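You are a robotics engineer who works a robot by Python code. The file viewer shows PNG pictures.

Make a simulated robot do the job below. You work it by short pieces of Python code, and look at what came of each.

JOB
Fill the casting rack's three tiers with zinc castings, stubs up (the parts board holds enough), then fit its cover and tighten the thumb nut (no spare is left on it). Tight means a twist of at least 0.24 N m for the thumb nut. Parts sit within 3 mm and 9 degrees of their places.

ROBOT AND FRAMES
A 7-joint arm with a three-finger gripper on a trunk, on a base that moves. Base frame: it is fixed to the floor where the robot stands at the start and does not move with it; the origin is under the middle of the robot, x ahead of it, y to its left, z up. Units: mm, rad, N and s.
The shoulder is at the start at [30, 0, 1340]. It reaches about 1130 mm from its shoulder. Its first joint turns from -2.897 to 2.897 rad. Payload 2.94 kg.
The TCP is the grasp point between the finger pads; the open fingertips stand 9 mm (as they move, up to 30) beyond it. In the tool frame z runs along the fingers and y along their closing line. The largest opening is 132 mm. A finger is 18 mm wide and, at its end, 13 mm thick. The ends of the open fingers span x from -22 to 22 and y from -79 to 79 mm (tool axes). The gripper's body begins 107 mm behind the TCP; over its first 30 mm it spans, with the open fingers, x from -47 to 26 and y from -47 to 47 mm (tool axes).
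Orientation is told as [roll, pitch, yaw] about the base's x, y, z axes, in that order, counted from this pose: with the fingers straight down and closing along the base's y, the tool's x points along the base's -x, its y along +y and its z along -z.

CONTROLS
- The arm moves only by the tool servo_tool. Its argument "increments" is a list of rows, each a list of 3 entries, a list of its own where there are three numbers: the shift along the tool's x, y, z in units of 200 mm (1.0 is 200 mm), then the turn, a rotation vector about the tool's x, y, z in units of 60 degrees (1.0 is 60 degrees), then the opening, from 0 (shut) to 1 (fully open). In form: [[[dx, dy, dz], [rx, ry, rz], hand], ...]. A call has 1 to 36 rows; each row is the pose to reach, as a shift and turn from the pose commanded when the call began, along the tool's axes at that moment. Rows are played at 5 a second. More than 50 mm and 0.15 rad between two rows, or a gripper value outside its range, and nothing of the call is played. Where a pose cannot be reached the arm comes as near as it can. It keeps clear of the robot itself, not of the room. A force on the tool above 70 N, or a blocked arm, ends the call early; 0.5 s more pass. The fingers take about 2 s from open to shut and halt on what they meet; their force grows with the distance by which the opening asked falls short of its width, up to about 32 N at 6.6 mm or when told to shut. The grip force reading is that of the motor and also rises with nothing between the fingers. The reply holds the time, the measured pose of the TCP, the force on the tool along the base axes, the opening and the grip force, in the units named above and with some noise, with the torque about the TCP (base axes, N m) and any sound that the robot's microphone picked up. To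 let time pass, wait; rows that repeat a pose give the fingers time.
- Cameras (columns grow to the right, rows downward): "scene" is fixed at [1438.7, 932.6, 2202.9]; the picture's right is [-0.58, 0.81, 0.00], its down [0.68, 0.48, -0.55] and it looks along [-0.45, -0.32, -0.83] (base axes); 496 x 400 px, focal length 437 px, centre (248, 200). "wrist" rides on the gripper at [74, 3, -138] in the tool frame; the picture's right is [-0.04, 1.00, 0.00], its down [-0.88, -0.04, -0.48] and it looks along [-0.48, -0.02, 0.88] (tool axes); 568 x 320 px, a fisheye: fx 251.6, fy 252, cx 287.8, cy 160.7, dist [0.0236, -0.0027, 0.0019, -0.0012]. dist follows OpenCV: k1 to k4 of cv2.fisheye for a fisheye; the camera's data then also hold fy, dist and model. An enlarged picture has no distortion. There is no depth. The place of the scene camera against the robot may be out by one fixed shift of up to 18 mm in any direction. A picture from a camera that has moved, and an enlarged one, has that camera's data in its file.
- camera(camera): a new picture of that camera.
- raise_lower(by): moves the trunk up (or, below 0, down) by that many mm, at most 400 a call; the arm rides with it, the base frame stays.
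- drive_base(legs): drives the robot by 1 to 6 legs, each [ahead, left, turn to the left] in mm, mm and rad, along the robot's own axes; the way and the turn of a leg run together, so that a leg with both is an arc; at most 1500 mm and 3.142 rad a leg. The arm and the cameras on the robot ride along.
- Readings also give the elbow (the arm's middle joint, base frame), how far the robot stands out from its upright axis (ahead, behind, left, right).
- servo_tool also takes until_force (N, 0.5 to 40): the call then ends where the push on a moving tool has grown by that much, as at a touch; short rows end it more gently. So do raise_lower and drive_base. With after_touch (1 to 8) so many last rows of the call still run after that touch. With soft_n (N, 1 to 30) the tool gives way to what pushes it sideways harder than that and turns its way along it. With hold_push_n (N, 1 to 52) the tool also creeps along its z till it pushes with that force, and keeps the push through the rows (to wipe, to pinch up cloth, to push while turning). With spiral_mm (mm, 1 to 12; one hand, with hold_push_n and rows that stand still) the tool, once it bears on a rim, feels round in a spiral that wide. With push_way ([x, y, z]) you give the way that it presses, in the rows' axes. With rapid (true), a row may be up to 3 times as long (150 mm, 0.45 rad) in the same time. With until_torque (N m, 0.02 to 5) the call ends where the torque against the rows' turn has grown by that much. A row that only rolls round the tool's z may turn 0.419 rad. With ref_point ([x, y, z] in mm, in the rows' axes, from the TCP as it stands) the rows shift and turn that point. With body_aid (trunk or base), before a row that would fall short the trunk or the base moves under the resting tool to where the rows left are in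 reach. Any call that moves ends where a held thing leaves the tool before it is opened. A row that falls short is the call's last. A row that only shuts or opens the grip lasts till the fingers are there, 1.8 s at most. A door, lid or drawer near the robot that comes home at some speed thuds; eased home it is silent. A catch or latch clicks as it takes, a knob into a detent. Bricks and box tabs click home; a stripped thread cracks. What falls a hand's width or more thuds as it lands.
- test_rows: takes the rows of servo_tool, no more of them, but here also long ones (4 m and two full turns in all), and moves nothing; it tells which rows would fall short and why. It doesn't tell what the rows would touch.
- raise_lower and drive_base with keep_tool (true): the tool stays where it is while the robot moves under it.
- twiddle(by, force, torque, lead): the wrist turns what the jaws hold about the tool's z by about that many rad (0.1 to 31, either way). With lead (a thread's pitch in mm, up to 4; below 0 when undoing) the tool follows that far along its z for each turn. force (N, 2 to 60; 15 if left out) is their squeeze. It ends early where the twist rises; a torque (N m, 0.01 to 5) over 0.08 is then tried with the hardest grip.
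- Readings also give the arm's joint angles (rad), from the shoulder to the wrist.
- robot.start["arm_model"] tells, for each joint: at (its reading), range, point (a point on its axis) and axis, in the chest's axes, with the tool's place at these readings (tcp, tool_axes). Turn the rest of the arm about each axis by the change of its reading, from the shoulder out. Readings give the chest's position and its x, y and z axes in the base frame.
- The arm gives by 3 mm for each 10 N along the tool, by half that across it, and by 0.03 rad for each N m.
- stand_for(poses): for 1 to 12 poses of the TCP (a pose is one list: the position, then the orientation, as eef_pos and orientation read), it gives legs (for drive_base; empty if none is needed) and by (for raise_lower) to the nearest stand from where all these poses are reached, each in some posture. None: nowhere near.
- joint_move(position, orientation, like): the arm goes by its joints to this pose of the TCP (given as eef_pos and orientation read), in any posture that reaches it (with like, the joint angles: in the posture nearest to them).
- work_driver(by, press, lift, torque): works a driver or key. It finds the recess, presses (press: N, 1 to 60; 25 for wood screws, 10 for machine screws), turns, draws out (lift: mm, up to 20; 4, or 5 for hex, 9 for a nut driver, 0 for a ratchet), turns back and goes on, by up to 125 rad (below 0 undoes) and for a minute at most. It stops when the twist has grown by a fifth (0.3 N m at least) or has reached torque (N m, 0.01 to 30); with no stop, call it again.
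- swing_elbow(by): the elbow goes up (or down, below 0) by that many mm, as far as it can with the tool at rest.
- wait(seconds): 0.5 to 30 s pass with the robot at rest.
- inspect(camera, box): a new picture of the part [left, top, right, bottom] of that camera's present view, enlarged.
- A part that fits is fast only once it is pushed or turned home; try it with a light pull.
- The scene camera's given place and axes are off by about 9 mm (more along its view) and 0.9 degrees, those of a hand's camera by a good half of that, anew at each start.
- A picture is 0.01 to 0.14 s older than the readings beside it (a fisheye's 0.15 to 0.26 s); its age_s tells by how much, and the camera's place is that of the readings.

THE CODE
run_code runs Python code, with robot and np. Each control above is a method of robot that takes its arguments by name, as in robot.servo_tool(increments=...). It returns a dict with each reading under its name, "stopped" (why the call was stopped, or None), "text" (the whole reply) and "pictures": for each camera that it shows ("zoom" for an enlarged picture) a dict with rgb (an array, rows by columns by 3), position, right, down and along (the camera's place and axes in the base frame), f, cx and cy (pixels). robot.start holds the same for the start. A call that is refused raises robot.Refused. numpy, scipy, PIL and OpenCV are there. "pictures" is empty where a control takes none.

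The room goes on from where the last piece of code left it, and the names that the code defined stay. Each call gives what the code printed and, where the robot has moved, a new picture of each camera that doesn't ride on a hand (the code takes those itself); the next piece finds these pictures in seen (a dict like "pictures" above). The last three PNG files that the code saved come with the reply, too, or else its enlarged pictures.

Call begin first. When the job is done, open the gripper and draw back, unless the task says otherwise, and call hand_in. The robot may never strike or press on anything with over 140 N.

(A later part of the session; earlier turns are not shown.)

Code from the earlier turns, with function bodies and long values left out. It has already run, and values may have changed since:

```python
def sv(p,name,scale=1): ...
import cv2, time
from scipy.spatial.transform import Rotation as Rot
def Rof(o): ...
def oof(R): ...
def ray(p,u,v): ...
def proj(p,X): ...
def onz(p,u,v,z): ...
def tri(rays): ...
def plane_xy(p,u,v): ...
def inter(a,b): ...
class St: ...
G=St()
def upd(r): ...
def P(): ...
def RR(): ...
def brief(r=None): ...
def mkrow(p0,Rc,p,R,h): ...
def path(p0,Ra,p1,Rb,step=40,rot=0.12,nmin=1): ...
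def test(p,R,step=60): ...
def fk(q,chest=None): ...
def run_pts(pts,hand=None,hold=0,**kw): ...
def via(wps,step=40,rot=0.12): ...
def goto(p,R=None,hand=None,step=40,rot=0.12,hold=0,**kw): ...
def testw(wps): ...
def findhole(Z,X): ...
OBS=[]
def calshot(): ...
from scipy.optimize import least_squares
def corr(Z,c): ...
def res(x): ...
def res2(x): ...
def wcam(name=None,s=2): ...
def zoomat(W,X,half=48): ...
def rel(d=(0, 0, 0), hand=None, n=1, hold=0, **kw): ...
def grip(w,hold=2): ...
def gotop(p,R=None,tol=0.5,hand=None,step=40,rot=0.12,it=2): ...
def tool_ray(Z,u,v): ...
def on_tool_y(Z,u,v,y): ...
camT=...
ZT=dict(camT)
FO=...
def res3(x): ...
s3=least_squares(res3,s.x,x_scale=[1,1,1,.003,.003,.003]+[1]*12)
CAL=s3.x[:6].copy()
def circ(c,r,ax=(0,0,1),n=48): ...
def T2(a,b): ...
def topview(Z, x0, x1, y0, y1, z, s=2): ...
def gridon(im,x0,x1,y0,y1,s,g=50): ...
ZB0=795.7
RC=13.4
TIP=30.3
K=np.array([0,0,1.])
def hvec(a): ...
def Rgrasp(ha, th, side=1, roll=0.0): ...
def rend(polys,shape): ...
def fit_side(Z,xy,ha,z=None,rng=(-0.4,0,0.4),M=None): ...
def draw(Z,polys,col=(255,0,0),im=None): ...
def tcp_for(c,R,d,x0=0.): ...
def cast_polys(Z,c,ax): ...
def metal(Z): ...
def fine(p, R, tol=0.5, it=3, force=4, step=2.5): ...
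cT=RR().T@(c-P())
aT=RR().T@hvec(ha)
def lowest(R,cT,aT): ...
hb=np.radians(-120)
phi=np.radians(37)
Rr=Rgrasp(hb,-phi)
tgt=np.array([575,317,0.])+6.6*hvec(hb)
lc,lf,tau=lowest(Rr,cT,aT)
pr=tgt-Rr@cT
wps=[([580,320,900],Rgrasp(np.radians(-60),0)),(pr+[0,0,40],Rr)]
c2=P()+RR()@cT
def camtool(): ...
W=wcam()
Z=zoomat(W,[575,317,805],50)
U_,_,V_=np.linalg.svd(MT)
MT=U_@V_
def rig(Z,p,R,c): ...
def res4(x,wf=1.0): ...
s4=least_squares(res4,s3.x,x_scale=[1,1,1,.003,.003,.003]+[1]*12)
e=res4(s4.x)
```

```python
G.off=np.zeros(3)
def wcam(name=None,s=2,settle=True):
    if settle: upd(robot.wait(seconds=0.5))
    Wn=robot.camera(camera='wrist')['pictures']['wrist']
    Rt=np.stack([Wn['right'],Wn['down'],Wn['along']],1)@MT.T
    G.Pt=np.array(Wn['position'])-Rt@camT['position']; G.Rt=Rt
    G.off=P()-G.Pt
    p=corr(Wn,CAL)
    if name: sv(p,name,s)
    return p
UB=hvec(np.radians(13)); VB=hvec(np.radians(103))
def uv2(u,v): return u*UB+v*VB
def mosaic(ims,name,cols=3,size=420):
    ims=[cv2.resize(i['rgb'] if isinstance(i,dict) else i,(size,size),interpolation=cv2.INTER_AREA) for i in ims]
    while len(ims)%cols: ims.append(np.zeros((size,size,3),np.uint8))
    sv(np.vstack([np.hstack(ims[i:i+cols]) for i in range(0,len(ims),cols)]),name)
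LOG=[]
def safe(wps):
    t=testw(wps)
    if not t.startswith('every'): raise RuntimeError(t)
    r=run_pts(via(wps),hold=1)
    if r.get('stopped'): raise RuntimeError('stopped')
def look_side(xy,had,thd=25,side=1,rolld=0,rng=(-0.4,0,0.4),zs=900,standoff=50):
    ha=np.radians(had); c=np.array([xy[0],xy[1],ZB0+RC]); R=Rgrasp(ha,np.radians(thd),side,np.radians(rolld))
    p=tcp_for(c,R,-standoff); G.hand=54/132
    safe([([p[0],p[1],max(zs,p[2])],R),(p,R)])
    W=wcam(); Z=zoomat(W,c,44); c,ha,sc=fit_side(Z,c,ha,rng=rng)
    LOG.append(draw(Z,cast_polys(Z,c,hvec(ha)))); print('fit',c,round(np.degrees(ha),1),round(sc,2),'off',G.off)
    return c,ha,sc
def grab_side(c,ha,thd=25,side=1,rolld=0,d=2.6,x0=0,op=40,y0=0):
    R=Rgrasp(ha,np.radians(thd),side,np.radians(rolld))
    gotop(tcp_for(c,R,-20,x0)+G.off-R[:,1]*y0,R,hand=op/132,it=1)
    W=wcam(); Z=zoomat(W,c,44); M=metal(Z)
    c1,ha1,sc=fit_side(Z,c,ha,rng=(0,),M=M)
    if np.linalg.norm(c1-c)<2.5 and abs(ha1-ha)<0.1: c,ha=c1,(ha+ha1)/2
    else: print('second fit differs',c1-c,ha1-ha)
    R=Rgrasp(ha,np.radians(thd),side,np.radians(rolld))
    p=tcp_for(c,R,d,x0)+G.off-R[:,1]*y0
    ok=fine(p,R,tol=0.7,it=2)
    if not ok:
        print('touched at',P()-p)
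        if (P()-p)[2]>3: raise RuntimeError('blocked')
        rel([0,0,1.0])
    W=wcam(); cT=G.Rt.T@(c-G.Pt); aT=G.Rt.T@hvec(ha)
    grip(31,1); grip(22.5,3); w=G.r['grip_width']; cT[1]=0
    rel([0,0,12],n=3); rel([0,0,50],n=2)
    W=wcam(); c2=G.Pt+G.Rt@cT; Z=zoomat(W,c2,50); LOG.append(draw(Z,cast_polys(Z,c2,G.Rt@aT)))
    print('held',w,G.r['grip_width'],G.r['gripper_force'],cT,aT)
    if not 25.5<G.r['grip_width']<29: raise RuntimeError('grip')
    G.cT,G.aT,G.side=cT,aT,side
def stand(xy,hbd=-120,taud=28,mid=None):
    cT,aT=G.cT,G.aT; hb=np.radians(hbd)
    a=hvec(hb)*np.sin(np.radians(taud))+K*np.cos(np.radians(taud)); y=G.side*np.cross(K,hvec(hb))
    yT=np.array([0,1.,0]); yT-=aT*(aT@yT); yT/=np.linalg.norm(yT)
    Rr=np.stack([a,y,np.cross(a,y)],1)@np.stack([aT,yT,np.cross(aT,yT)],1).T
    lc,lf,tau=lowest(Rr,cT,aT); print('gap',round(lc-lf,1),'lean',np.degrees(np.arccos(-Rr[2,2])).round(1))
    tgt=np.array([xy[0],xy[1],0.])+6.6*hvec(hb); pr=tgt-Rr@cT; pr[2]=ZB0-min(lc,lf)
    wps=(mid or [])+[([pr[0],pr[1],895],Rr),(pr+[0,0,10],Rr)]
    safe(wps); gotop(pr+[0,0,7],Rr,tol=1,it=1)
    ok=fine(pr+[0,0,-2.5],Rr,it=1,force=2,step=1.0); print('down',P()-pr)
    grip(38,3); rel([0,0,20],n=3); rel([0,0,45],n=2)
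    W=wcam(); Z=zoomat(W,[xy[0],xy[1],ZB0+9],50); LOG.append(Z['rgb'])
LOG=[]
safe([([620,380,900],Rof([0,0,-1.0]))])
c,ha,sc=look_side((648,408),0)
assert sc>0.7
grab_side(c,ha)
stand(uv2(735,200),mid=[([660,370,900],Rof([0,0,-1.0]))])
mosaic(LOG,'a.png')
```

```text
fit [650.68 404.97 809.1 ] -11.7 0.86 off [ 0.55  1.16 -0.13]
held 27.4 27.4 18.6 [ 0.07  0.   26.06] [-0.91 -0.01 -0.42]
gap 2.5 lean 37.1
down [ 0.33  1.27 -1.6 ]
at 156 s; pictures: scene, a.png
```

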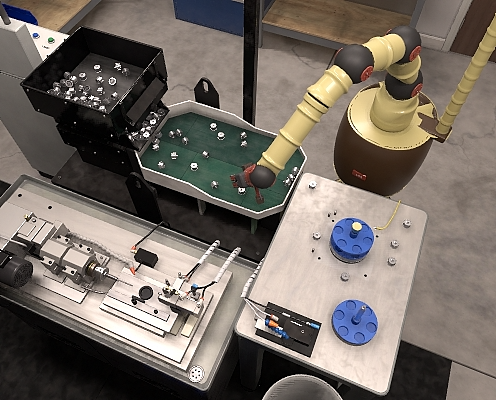

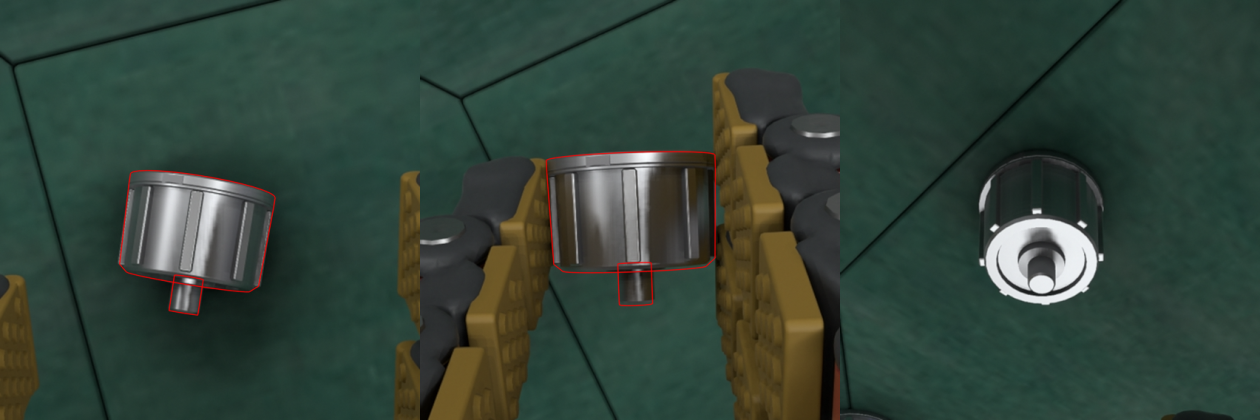

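```python
LOG=[]
safe([([560,320,900],Rof([0,0,-1.0]))])
c,ha,sc=look_side((478,240),-15)
assert sc>0.7
grab_side(c,ha)
stand(uv2(680,250),mid=[([560,320,900],Rof([0,0,-1.0]))])
safe([([560,320,900],Rof([0,0,-1.0]))])
c,ha,sc=look_side((443,210),0)
assert sc>0.7
grab_side(c,ha)
stand(uv2(615,245),mid=[([540,320,900],Rof([0,0,-1.0]))])
mosaic(LOG,'a.png')
```

```text
fit [476.88 233.71 809.1 ] -26.0 0.91 off [ 1.07  0.38 -0.25]
held 27.1 27.1 17.9 [ 0.25  0.   28.98] [-0.91 -0.   -0.42]
gap -0.0 lean 37.0
down [-0.88  0.54 -0.63]
fit [439.68 201.57 809.1 ] -8.1 0.92 off [2.26 1.25 0.5 ]
held 27.8 27.8 18.1 [-1.29  0.   26.83] [-0.91 -0.   -0.42]
gap 2.6 lean 37.1
STOPPED: stopped in row 11: the force on the tool changed by as much as was asked; the commanded pose now lies on the row's line, as far along as the tool got
down [ 1.87 -1.45 -1.95]
at 216 s; pictures: scene, a.png
```

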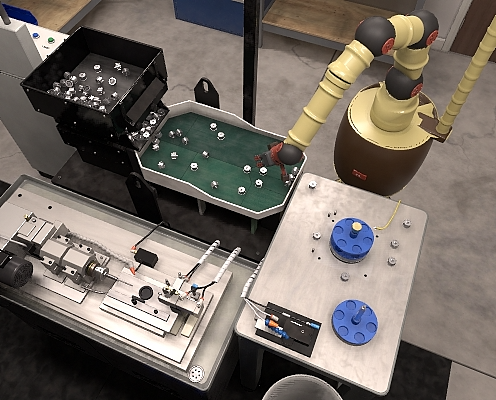

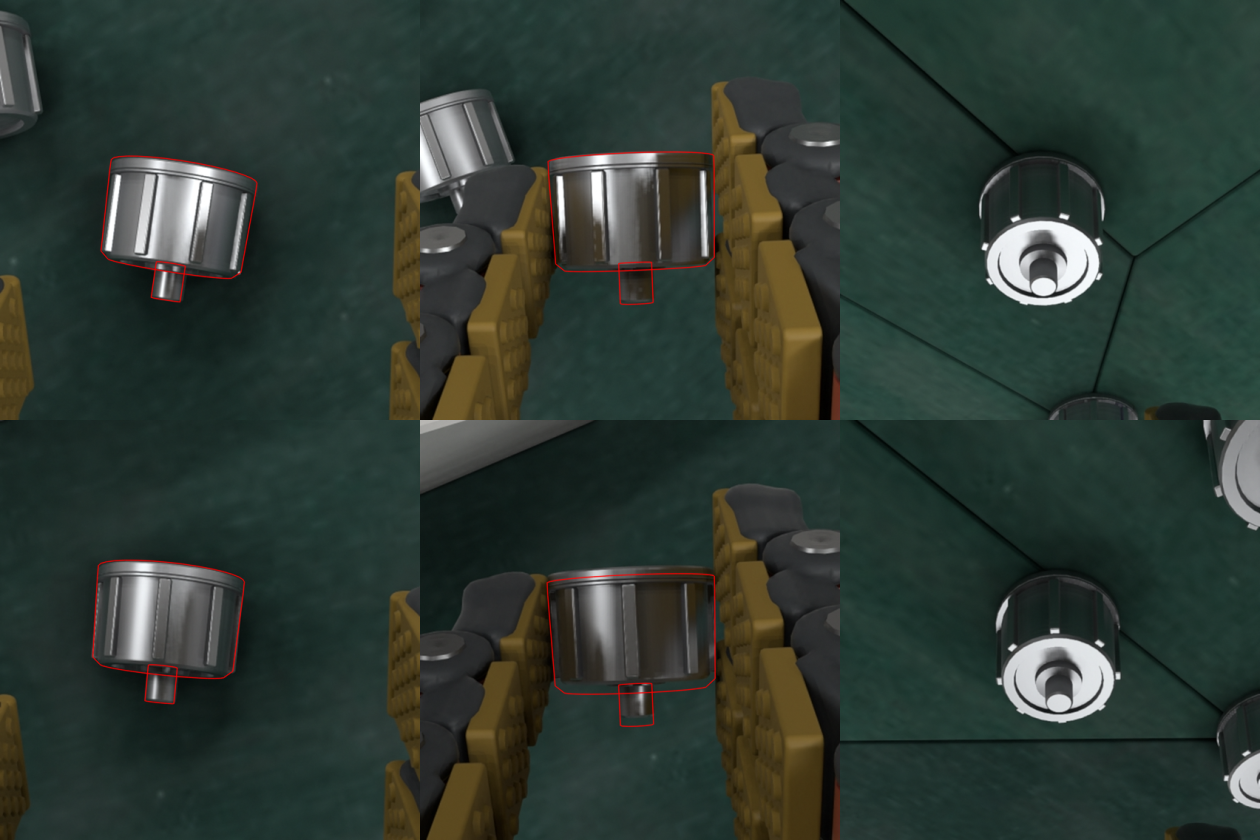

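```python
LOG=[]
c,ha,sc=look_side((414,409),-120,rng=(-0.6,0,0.6))
assert sc>0.7
grab_side(c,ha)
stand(uv2(550,240))
safe([([620,300,900],Rof([0,0,-0.3]))])
c,ha,sc=look_side((708,262),55,rng=(-0.6,0,0.6))
assert sc>0.7
grab_side(c,ha)
stand(uv2(565,175),mid=[([600,300,900],Rof([0,0,-0.5]))])
mosaic(LOG,'a.png')
```

```text
fit [413.44 409.59 809.1 ] -120.1 0.94 off [ 1.72 -2.8   0.21]
held 27.8 27.8 18.3 [-0.25  0.   26.43] [-0.91 -0.   -0.42]
gap 2.4 lean 37.2
STOPPED: stopped in row 10: the force on the tool changed by as much as was asked; the commanded pose now lies on the row's line, as far along as the tool got
down [ 0.85  1.65 -1.54]
fit [712.25 261.82 809.1 ] 61.8 0.86 off [-1.21  1.11  1.71]
held 27.4 27.4 18.5 [-1.78  0.   28.04] [-0.91  0.   -0.42]
gap 1.9 lean 37.2
Traceback (most recent call last):
  File "code34", line 11, in <module>
    stand(uv2(565,175),mid=[([600,300,900],Rof([0,0,-0.5]))])
    ~~~~~^^^^^^^^^^^^^^^^^^^^^^^^^^^^^^^^^^^^^^^^^^^^^^^^^^^^
  File "code32", line 60, in stand
    safe(wps); gotop(pr+[0,0,7],Rr,tol=1,it=1)
    ~~~~^^^^^
  File "code32", line 21, in safe
    if not t.startswith('every'): raise RuntimeError(t)
                                  ^^^^^^^^^^^^^^^^^^^^^
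RuntimeError: would fall short: row 14, 15 (row 14: joint 7 at its end (1 is at the shoulder); short by 2.0 mm and 0.96 rad; another posture of the arm reaches the last pose; with body_aid the robot looks for a place from which the rows are in reach)
at 258 s; pictures: scene, 332_zoom.png, 337_zoom.png, 348_zoom.png
```

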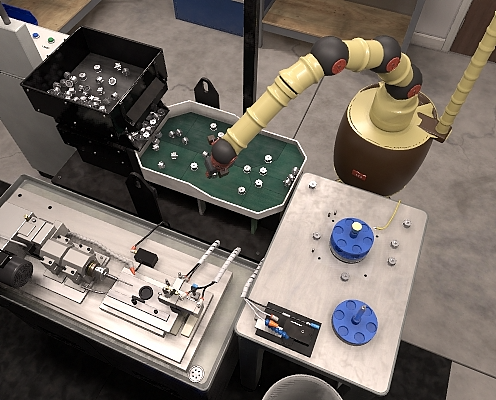

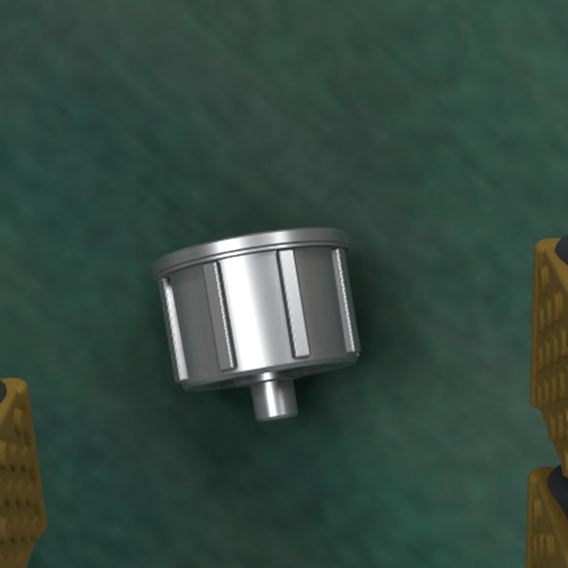

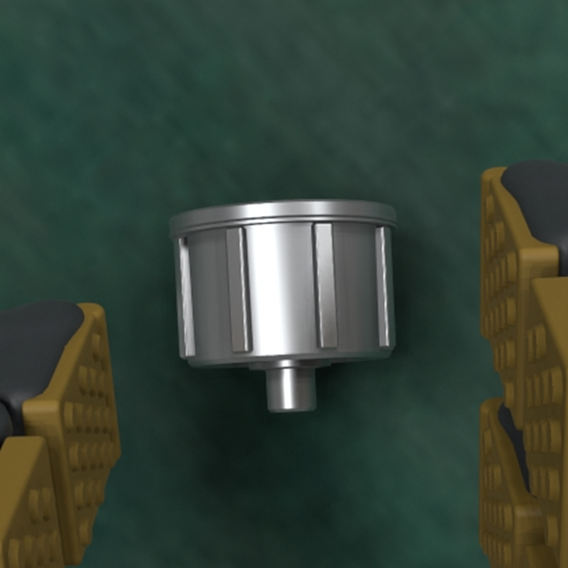

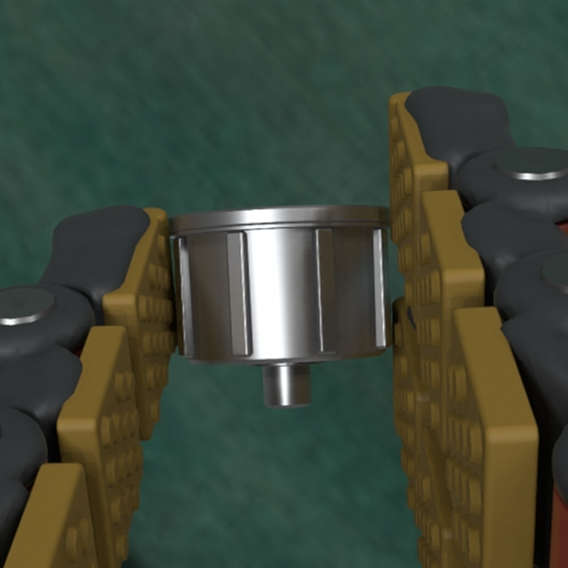

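```python
safe([([620,300,900],Rof([0,0,-0.5])),([560,320,900],Rof([0,0,-2.09]))]); brief()
stand(uv2(565,175)); brief()
mosaic(LOG,'a.png')
```

```text
Traceback (most recent call last):
  File "code35", line 2, in <module>
    safe([([620,300,900],Rof([0,0,-0.5])),([560,320,900],Rof([0,0,-2.09]))]); brief()
    ~~~~^^^^^^^^^^^^^^^^^^^^^^^^^^^^^^^^^^^^^^^^^^^^^^^^^^^^^^^^^^^^^^^^^^^^
  File "code32", line 21, in safe
    if not t.startswith('every'): raise RuntimeError(t)
                                  ^^^^^^^^^^^^^^^^^^^^^
RuntimeError: would fall short: row 14 (row 14: joint 7 at its end (1 is at the shoulder); short by 2.0 mm and 1.414 rad; another posture of the arm reaches the last pose; with body_aid the robot looks for a place from which the rows are in reach)
at 258 s; pictures: scene
```

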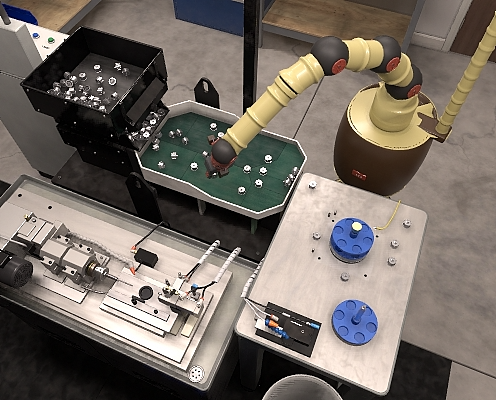

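```python
def mkrows(p0,Rc,pts,h):
    rows=[];prev=np.zeros(3)
    for a,b in pts:
        row=mkrow(p0,Rc,a,b,h); rv=np.array(row[1])*np.pi/3; n=np.linalg.norm(rv)
        if n>1e-6:
            alt=rv/n*(n-2*np.pi)
            if np.linalg.norm(alt-prev)<np.linalg.norm(rv-prev): rv=alt
        prev=rv; row[1]=[float(x) for x in rv/(np.pi/3)]; rows.append(row)
    return rows
def testw(wps):
    return robot.test_rows(increments=mkrows(P(),RR(),via(wps,60,0.2)[:36],G.hand))['text']
def run_pts(pts,hand=None,hold=0,**kw):
    if hand is not None: G.hand=hand
    pts=list(pts)+[pts[-1]]*hold
    while pts:
        p0=P();Rc=RR(); n=0
        while n<min(36,len(pts)) and (n==0 or np.linalg.norm(Rot.from_matrix(Rc.T@pts[n][1]).as_rotvec())<2.6): n+=1
        ch=pts[:n]; pts=pts[n:]
        r=upd(robot.servo_tool(increments=mkrows(p0,Rc,ch,G.hand),**kw))
        if r.get('stopped'): break
    return r
stand(uv2(565,175),mid=[([600,300,900],Rof([0,0,-0.5]))]); brief()
mosaic(LOG,'a.png')
```

```text
gap 1.9 lean 37.2
STOPPED: stopped in row 10: the force on the tool changed by as much as was asked; the commanded pose now lies on the row's line, as far along as the tool got
down [ 0.18  1.09 -1.72]
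t 273.3 p [516.6, 309.7, 896.6] o [0.001, -0.65, -2.097] F [0.5, 0.2, -0.6] T [0.01, 0.01, -0.02] w 37.4 gf 0.0 q [0.468, 0.157, 0.909, 1.468, -0.904, 0.878, 2.32]
at 273 s; pictures: scene, a.png
```

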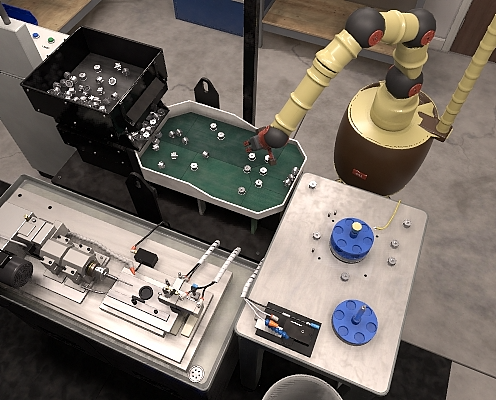

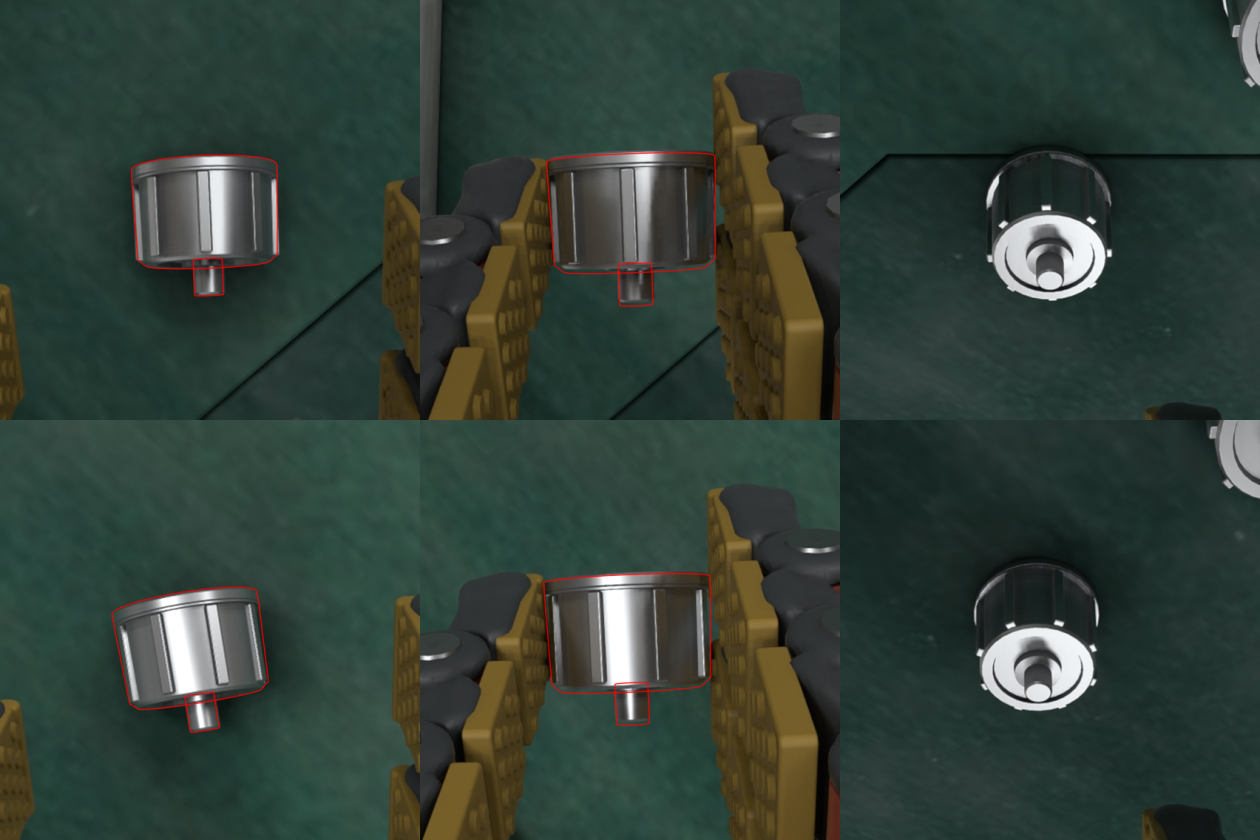

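```python
G.hand=1.0
safe([([560,250,980],Rof([0,0,-1.35])),([560,130,1000],Rof([0,0,-1.35]))]); brief()
WA=wcam(); ZA=corr(robot.inspect(camera='wrist',box=[130,0,450,320])['pictures']['zoom'],CAL); sv(ZA,'a.png',2)
safe([([700,180,1000],Rof([0,0,-1.35]))]); brief()
WB=wcam(); ZB=corr(robot.inspect(camera='wrist',box=[130,0,450,320])['pictures']['zoom'],CAL); sv(ZB,'b.png',2)
```

```text
t 276.6 p [559.7, 128.3, 999.9] o [-0.007, 0.001, -1.347] F [-0.6, -1.0, 0.7] T [0.0, 0.01, -0.01] w 131.9 gf 0.1 q [0.913, 0.525, 0.405, 1.129, -0.007, 1.08, 0.435]
t 278.7 p [702.4, 179.2, 1000.5] o [0.0, 0.004, -1.349] F [-0.2, -0.5, 0.9] T [-0.01, 0.02, 0.01] w 131.9 gf 0.1 q [0.726, 0.721, 0.304, 0.918, 0.003, 1.197, 0.618]
at 279 s; pictures: scene, a.png, b.png
```

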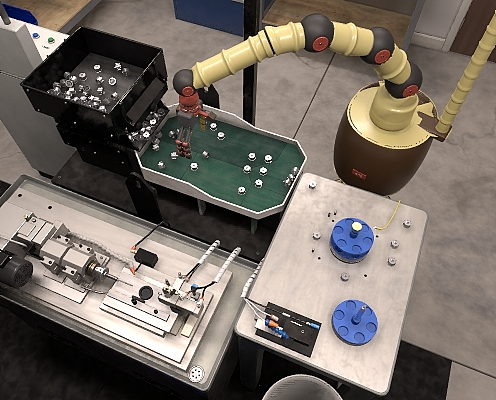

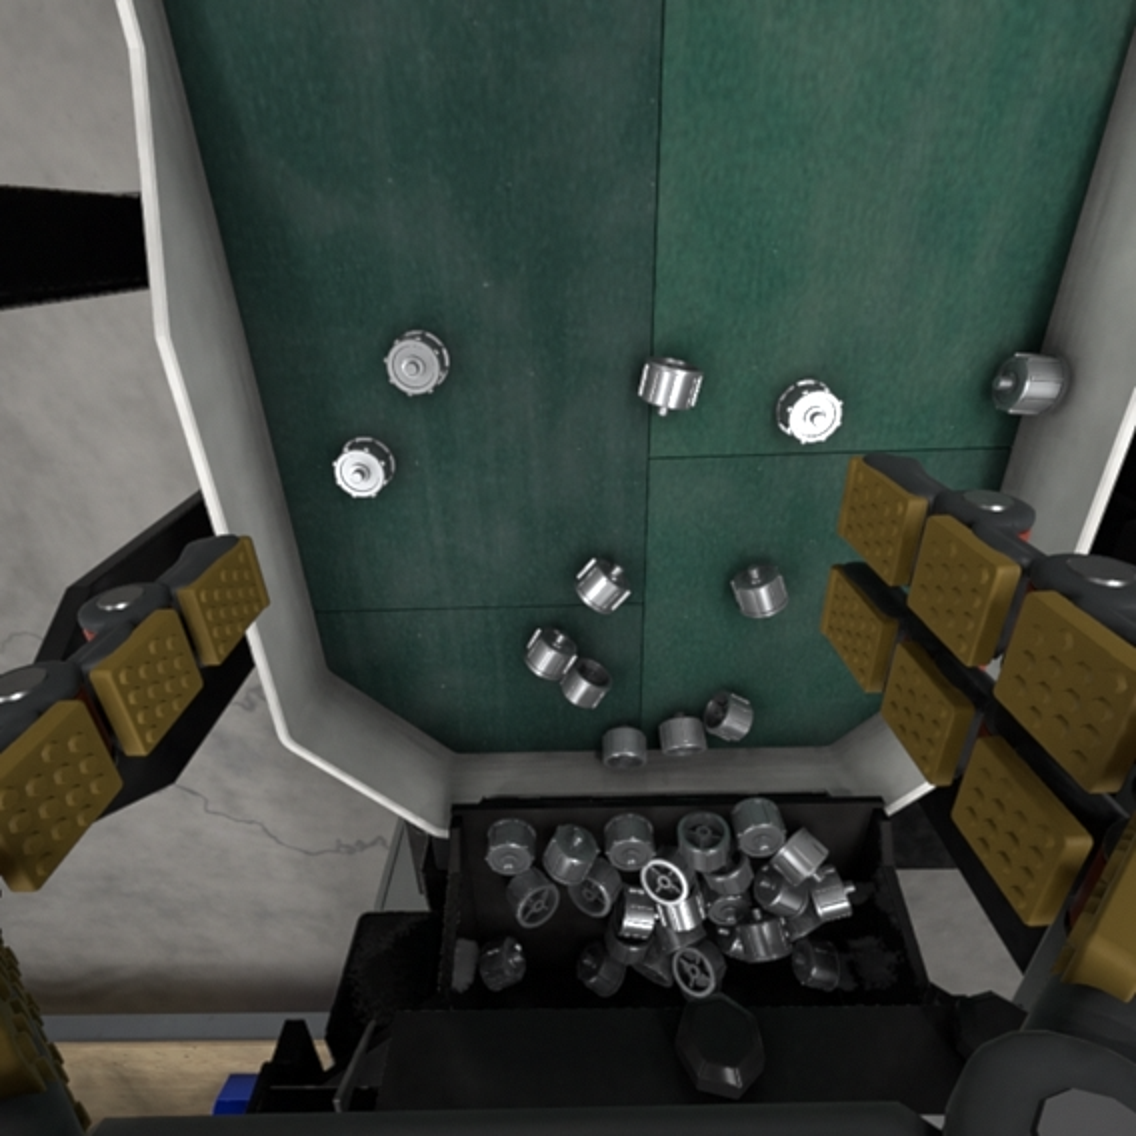

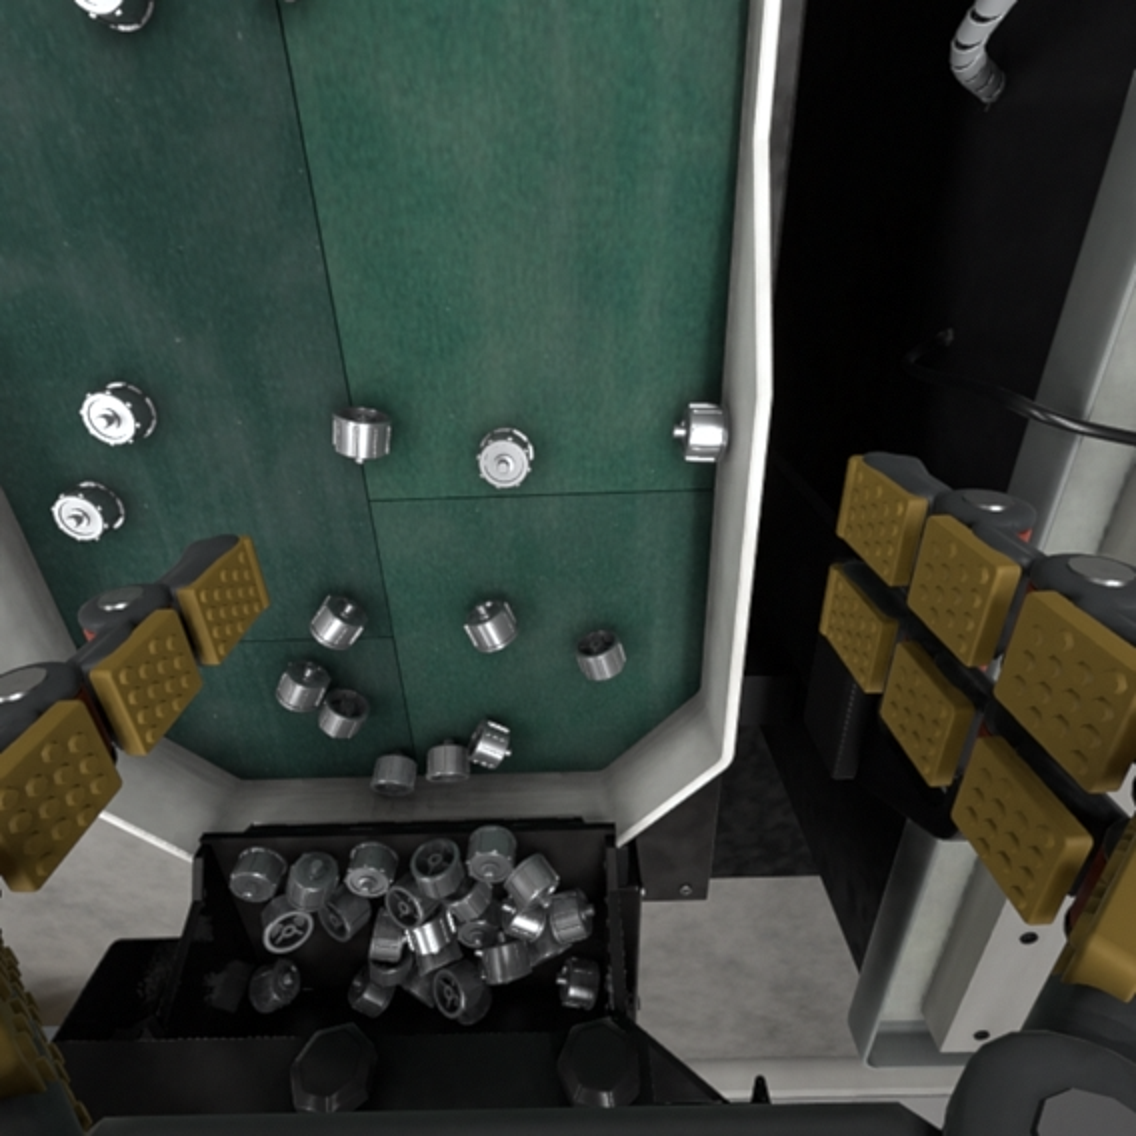

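```python
def UV(X): return np.array([X@UB,X@VB,X[2]])
for n,a,b in [('knob1',(722,1052),(330,1072)),('lipL',(452,806),(203,835)),('lipR',(882,801),(614,824)),('gateR',(920,1003),(612,1015)),('wallcorner',(445,834),(195,858)),('wc2',(888,812),(621,843))]:
    X,e=T2(a,b); print(n,X,UV(X),np.round(e[0],2))
for n,uv in [('wall floor',(722,300)),('wall floor2',(702,690)),('wf3',(606,768)),('wf4',(240,778))]:
    X=onz(ZB,uv[0]/2,uv[1]/2,ZB0); print(n,X,UV(X))
ims=[];CS={}
for n,uv,had in [('L',(361,433),-80),('N',(703,432),190),('O',(338,622),75),('P',(303,685),75),('Q',(343,714),-70),('R',(490,626),110),('S',(601,655),-70),('V',(491,744),-10)]:
    c=onz(ZB,uv[0]/2,uv[1]/2,ZB0+RC); Z=zoomat(WB,c,30)
    c,ha,sc=fit_side(Z,c,np.radians(had),rng=(-0.5,0,0.5)); CS[n]=(c,ha); print(n,c,UV(c),round(np.degrees(ha)),round(sc,2))
    ims.append(draw(Z,cast_polys(Z,c,hvec(ha))))
mosaic(ims,'a.png',4,340)
```

```text
knob1 [655.17 -52.04 994.09] [ 626.68 -198.08  994.09] 1.9
lipL [ 542.57 -101.74  857.2 ] [ 505.77 -221.18  857.2 ] 0.73
lipR [778.02 -50.51 859.52] [ 746.72 -224.23  859.52] 1.56
gateR [780.72 -97.78 939.77] [ 738.71 -270.9   939.77] 2.71
wallcorner [ 541.04 -112.97  865.91] [ 501.76 -231.78  865.91] 1.9
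wc2 [782.9  -56.81 863.97] [ 750.05 -231.47  863.97] 0.72
wall floor [772.61 229.86 795.7 ] [804.52  50.16 795.7 ]
wall floor2 [827.12   7.69 795.7 ] [ 807.65 -178.57  795.7 ]
wf3 [781.48 -67.55 795.7 ] [ 746.25 -241.62  795.7 ]
wf4 [ 537.83 -118.97  795.7 ] [ 497.29 -236.91  795.7 ]
L [612.79 141.36 809.1 ] [628.88  -0.11 809.1 ] -90 0.88
N [795.76 202.48 809.1 ] [820.91  18.29 809.1 ] 158 1.0
O [604.87  29.5  809.1 ] [ 596.   -107.32  809.1 ] 63 0.75
P [585.02 -19.75 809.1 ] [ 565.58 -150.84  809.1 ] 72 0.8
Q [607.9  -37.96 809.1 ] [ 583.78 -173.74  809.1 ] -91 0.84
R [689.73  42.04 809.1 ] [ 681.51 -114.19  809.1 ] 123 0.86
S [755.48  31.94 809.1 ] [ 743.31 -138.83  809.1 ] -59 0.87
V [699.86 -47.4  809.1 ] [ 671.25 -203.62  809.1 ] -18 0.86
at 279 s; pictures: a.png
```

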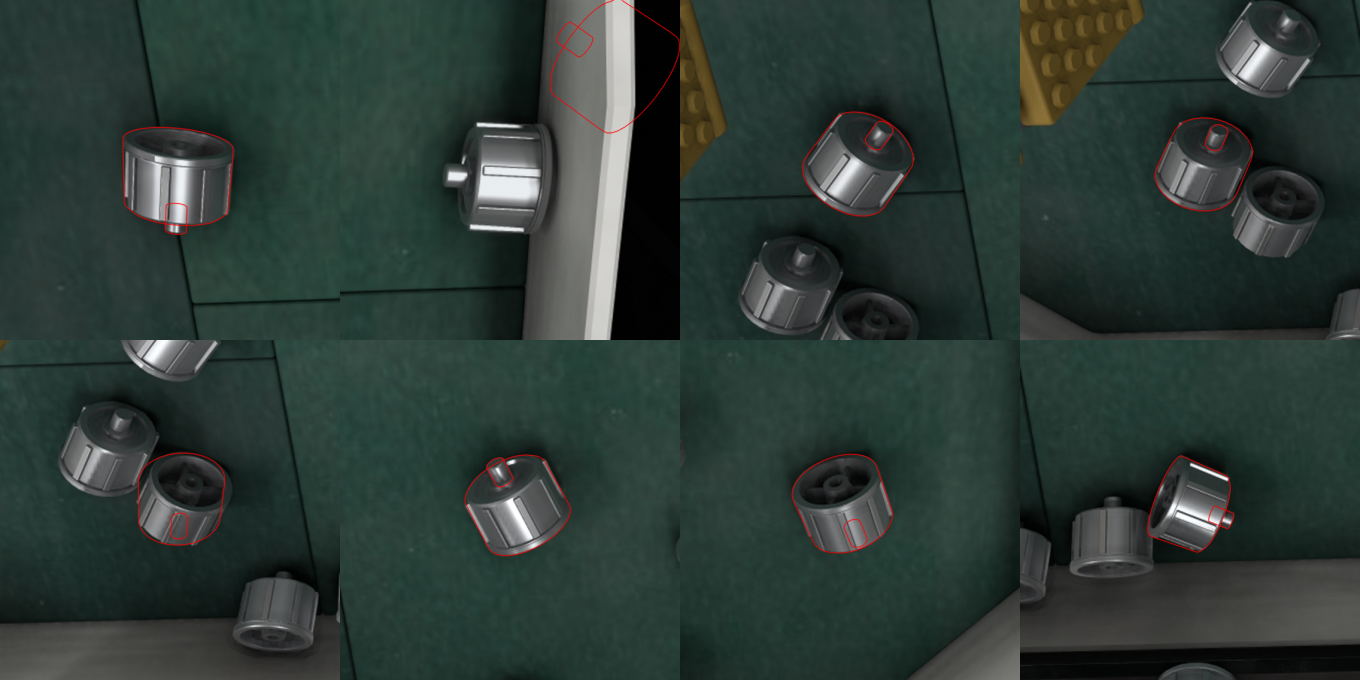

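```python
LOG=[]
safe([([620,180,920],Rof([0,0,-1.5]))])
c,ha,sc=look_side(CS['L'][0],-90,thd=17)
assert sc>0.7
grab_side(c,ha,thd=17,d=3.0,x0=1.0)
stand(uv2(690,130),taud=30,mid=[([620,220,900],Rof([0,0,-1.7]))])
safe([([620,200,900],Rof([0,0,-0.5])),([620,130,900],Rof([0,0,1.0]))])
c,ha,sc=look_side(CS['O'][0],63)
assert sc>0.7
grab_side(c,ha)
stand(uv2(625,112),mid=[([600,170,900],Rof([0,0,-0.5]))])
mosaic(LOG,'a.png')
```

```text
fit [613.22 141.5  809.1 ] -90.4 0.93 off [ 1.02 -2.43  0.81]
held 27.7 27.7 18.8 [-1.4  0.  26.9] [-0.96  0.01 -0.29]
gap 3.9 lean 43.2
STOPPED: stopped in row 10: the force on the tool changed by as much as was asked; the commanded pose now lies on the row's line, as far along as the tool got
down [-1.44 -0.72 -0.96]
fit [605.43  25.04 809.1 ] 62.0 0.92 off [-0.7  -0.11  0.33]
held 27.9 27.9 18.9 [ 0.55  0.   26.15] [-0.91 -0.01 -0.42]
gap 2.1 lean 37.0
STOPPED: stopped in row 10: the force on the tool changed by as much as was asked; the commanded pose now lies on the row's line, as far along as the tool got
down [ 2.7  -0.61 -2.  ]
at 338 s; pictures: scene, a.png
```

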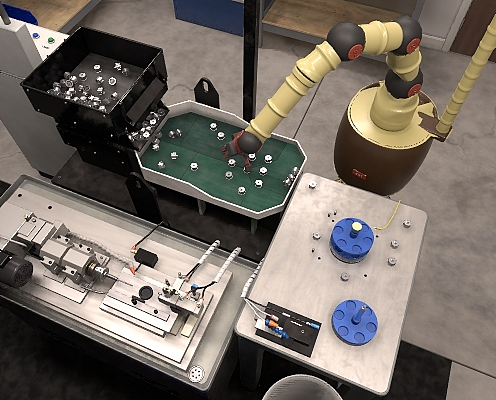

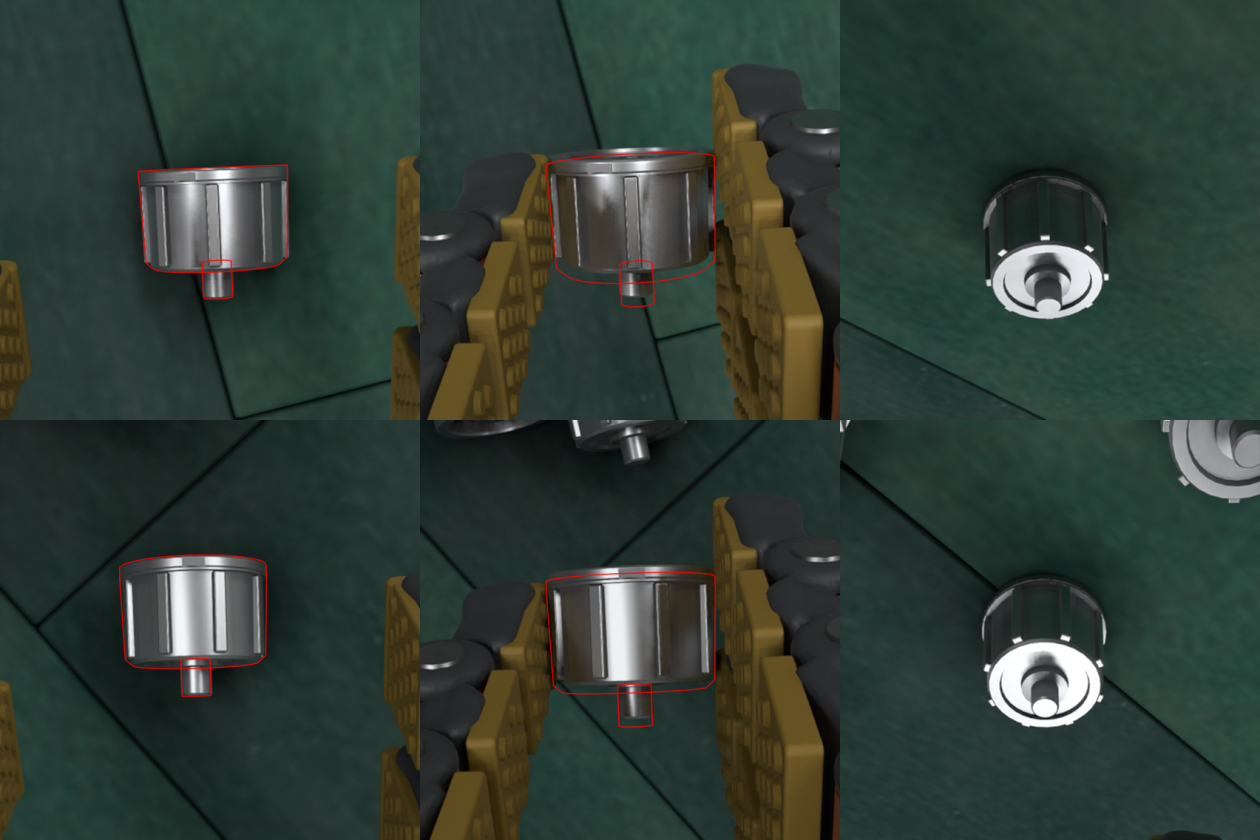

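```python
LOG=[]
safe([([640,150,900],Rof([0,0,-1.0]))])
c,ha,sc=look_side(CS['R'][0],123,side=-1,rng=(-0.2,0,0.2))
print(CS['R'])
mosaic(LOG,'a.png',1,700)
```

```text
fit [690.06  39.33 809.1 ] 123.4 0.61 off [2.3  0.87 0.87]
(array([689.73,  42.04, 809.1 ]), np.float64(2.1389834189610353))
at 343 s; pictures: scene, a.png
```

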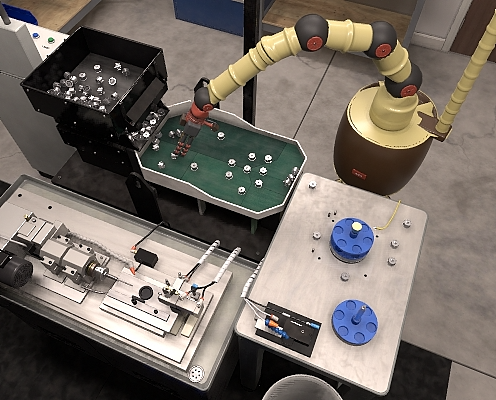

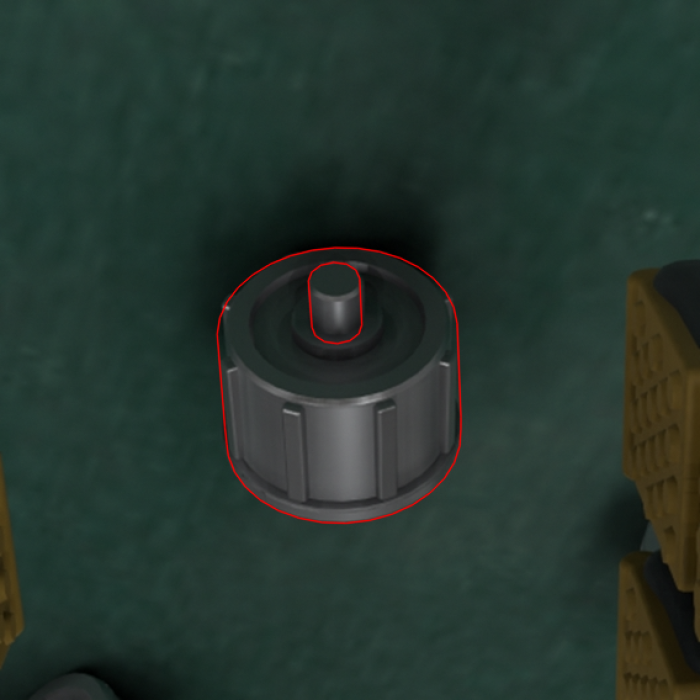

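```python
grab_side(c,ha,side=-1)
stand(uv2(560,108),mid=[([600,170,900],Rof([0,0,0.2]))])
safe([([620,200,900],Rof([0,0,0.2])),([680,110,900],Rof([0,0,-1.0]))])
c,ha,sc=look_side(CS['S'][0],-59,thd=-20,rng=(-0.2,0,0.2)); brief()
mosaic(LOG,'a.png',2,500)
```

```text
held 27.6 27.6 18.8 [-0.62  0.   26.67] [ 0.9  -0.   -0.43]
gap 1.6 lean 36.8
STOPPED: stopped in row 9: the force on the tool changed by as much as was asked; the commanded pose now lies on the row's line, as far along as the tool got
down [-1.55  0.58  2.45]
fit [756.96  30.23 809.1 ] -61.7 0.76 off [ 0.66 -1.29  1.03]
t 373.6 p [740.6, 55.4, 884.2] o [-0.004, -0.346, -1.029] F [0.2, -0.2, -0.1] T [-0.02, -0.04, 0.01] w 53.8 gf 0.0 q [0.773, 0.911, 0.344, 0.813, -0.129, 0.737, 0.335]
at 374 s; pictures: scene, a.png
```

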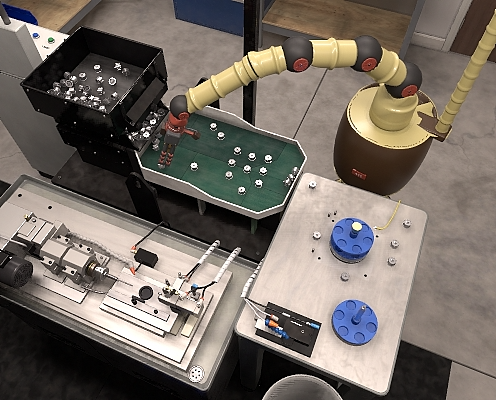

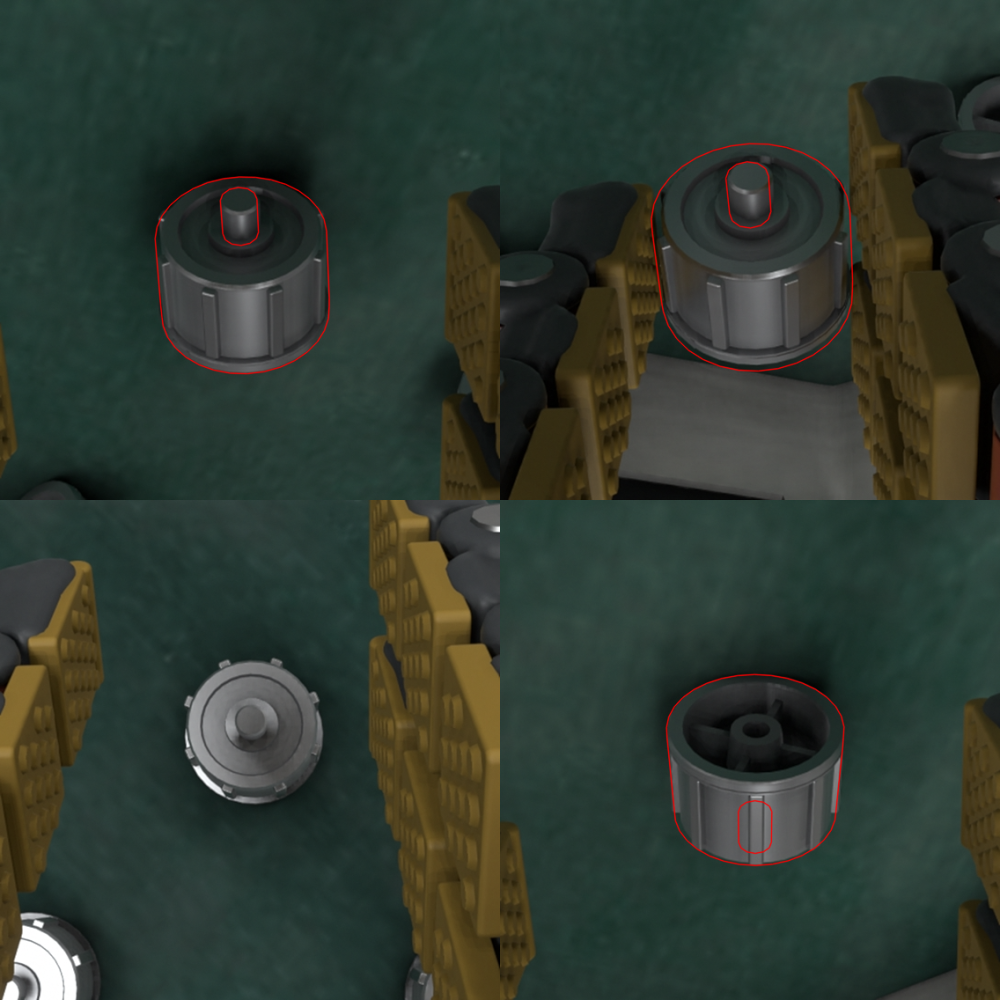

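```python
def lay(xy,had,mid=None):
    cT,aT=G.cT,G.aT; a=hvec(np.radians(had)); y=G.side*np.cross(K,a)
    yT=np.array([0,1.,0]); yT-=aT*(aT@yT); yT/=np.linalg.norm(yT)
    Rr=np.stack([a,y,np.cross(a,y)],1)@np.stack([aT,yT,np.cross(aT,yT)],1).T
    pr=np.array([xy[0],xy[1],ZB0+RC])-Rr@cT
    safe((mid or [])+[([pr[0],pr[1],895],Rr),(pr+[0,0,10],Rr)]); gotop(pr+[0,0,7],Rr,tol=1,it=1)
    ok=fine(pr+[0,0,-4],Rr,it=1,force=2,step=1.0); print('down',P()-pr)
    grip(40,3); rel([0,0,20],n=3); rel([0,0,45],n=2)
LOG=[]
grab_side(c,ha,thd=-20,d=3.5)
lay((590,110),20,mid=[([680,120,900],Rof([0,-0.2,-0.6]))])
c,ha,sc=look_side((590,110),20)
assert sc>0.7
grab_side(c,ha)
stand(uv2(755,128),mid=[([660,220,900],Rof([0,0,-1.0]))])
mosaic(LOG,'a.png',2,500)
```

```text
held 27.8 27.8 18.9 [-2.18  0.   26.32] [-0.94 -0.01  0.34]
STOPPED: stopped in row 11: the force on the tool changed by as much as was asked; the commanded pose now lies on the row's line, as far along as the tool got
down [-0.21 -0.77 -0.12]
fit [587.65 108.39 809.1 ] 20.1 0.96 off [2.19 1.41 0.68]
held 27.7 27.7 19.0 [-1.03  0.   27.06] [-0.91 -0.   -0.42]
gap 2.4 lean 37.4
down [-0.4   0.63 -1.48]
at 425 s; pictures: scene, a.png
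```

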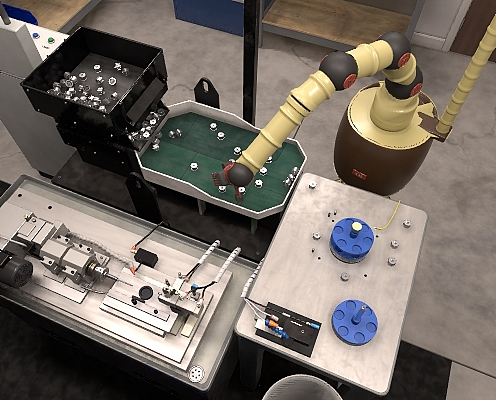

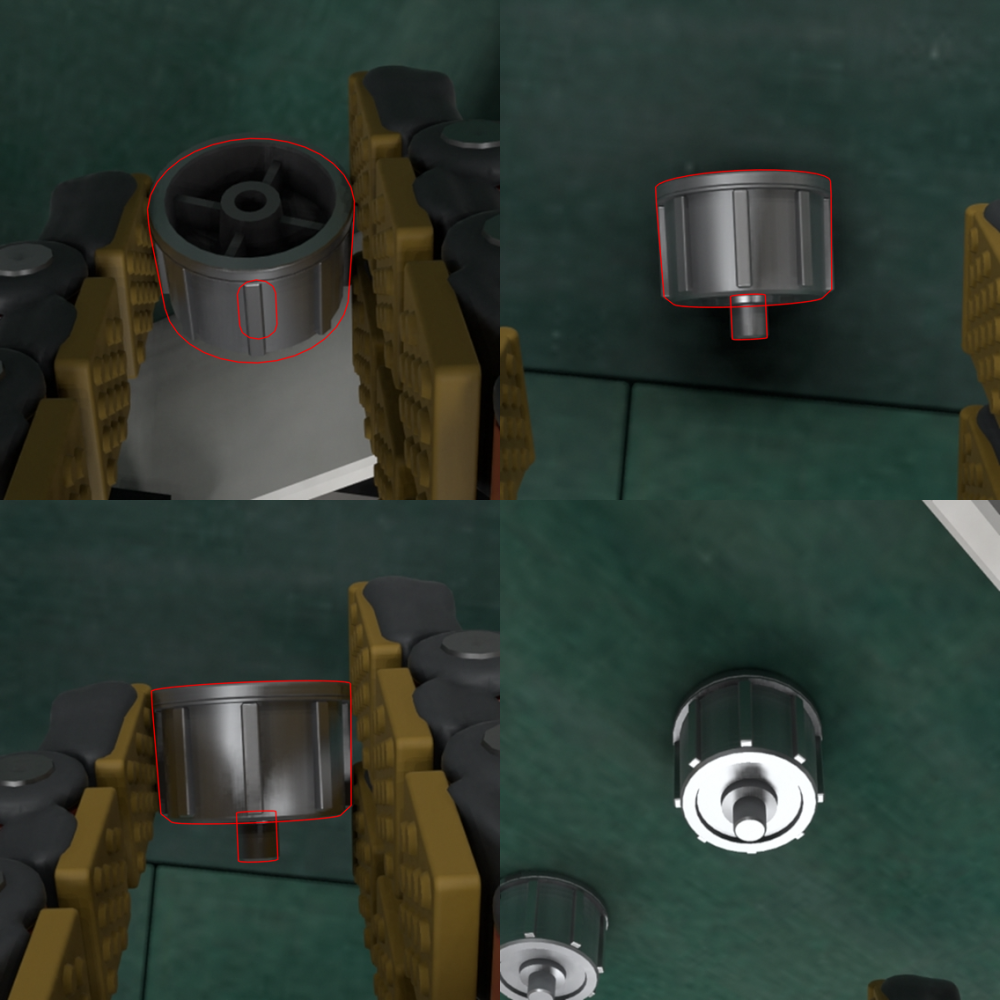

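```python
LOG=[]
safe([([620,200,900],Rof([0,0,-0.5])),([620,130,900],Rof([0,0,1.0]))])
Ss=robot.camera(camera='scene')['pictures']['scene']; u,v=proj(Ss,P()+[0,0,90])[0]
Zs=robot.inspect(camera='scene',box=[int(u-45),int(v-40),int(u+45),int(v+40)])['pictures']['zoom']
im=cv2.resize(Zs['rgb'],None,fx=2,fy=2,interpolation=cv2.INTER_CUBIC)
for X in [[0,0,0],[66,0,-124],[0,0,-107],[-47,0,-107],[100,0,-138]]:
    uu=proj(Zs,P()+RR()@np.array(X,float))[0]*2; cv2.circle(im,(int(uu[0]),int(uu[1])),4,(0,255,0),-1)
sv(im,'b.png')
c,ha,sc=look_side(CS['P'][0],72,standoff=70)
W=wcam(); Z=zoomat(W,c+[10,-8,0],40)
cP,hP,s1=fit_side(Z,c,ha); cQ,hQ,s2=fit_side(Z,CS['Q'][0],np.radians(-100)); print(cP,np.degrees(hP),s1,cQ,np.degrees(hQ),s2)
sv(draw(Z,cast_polys(Z,cP,hvec(hP))+cast_polys(Z,cQ,hvec(hQ))),'a.png',1.6)
```

```text
fit [586.43 -26.87 809.1 ] 72.4 0.94 off [-2.19  1.83  0.63]
[586.58 -26.87 809.1 ] 72.59063287256696 0.943008092334257 [609.83 -44.65 809.1 ] -107.84632876620552 0.9573528286792244
at 434 s; pictures: scene, b.png, a.png
```

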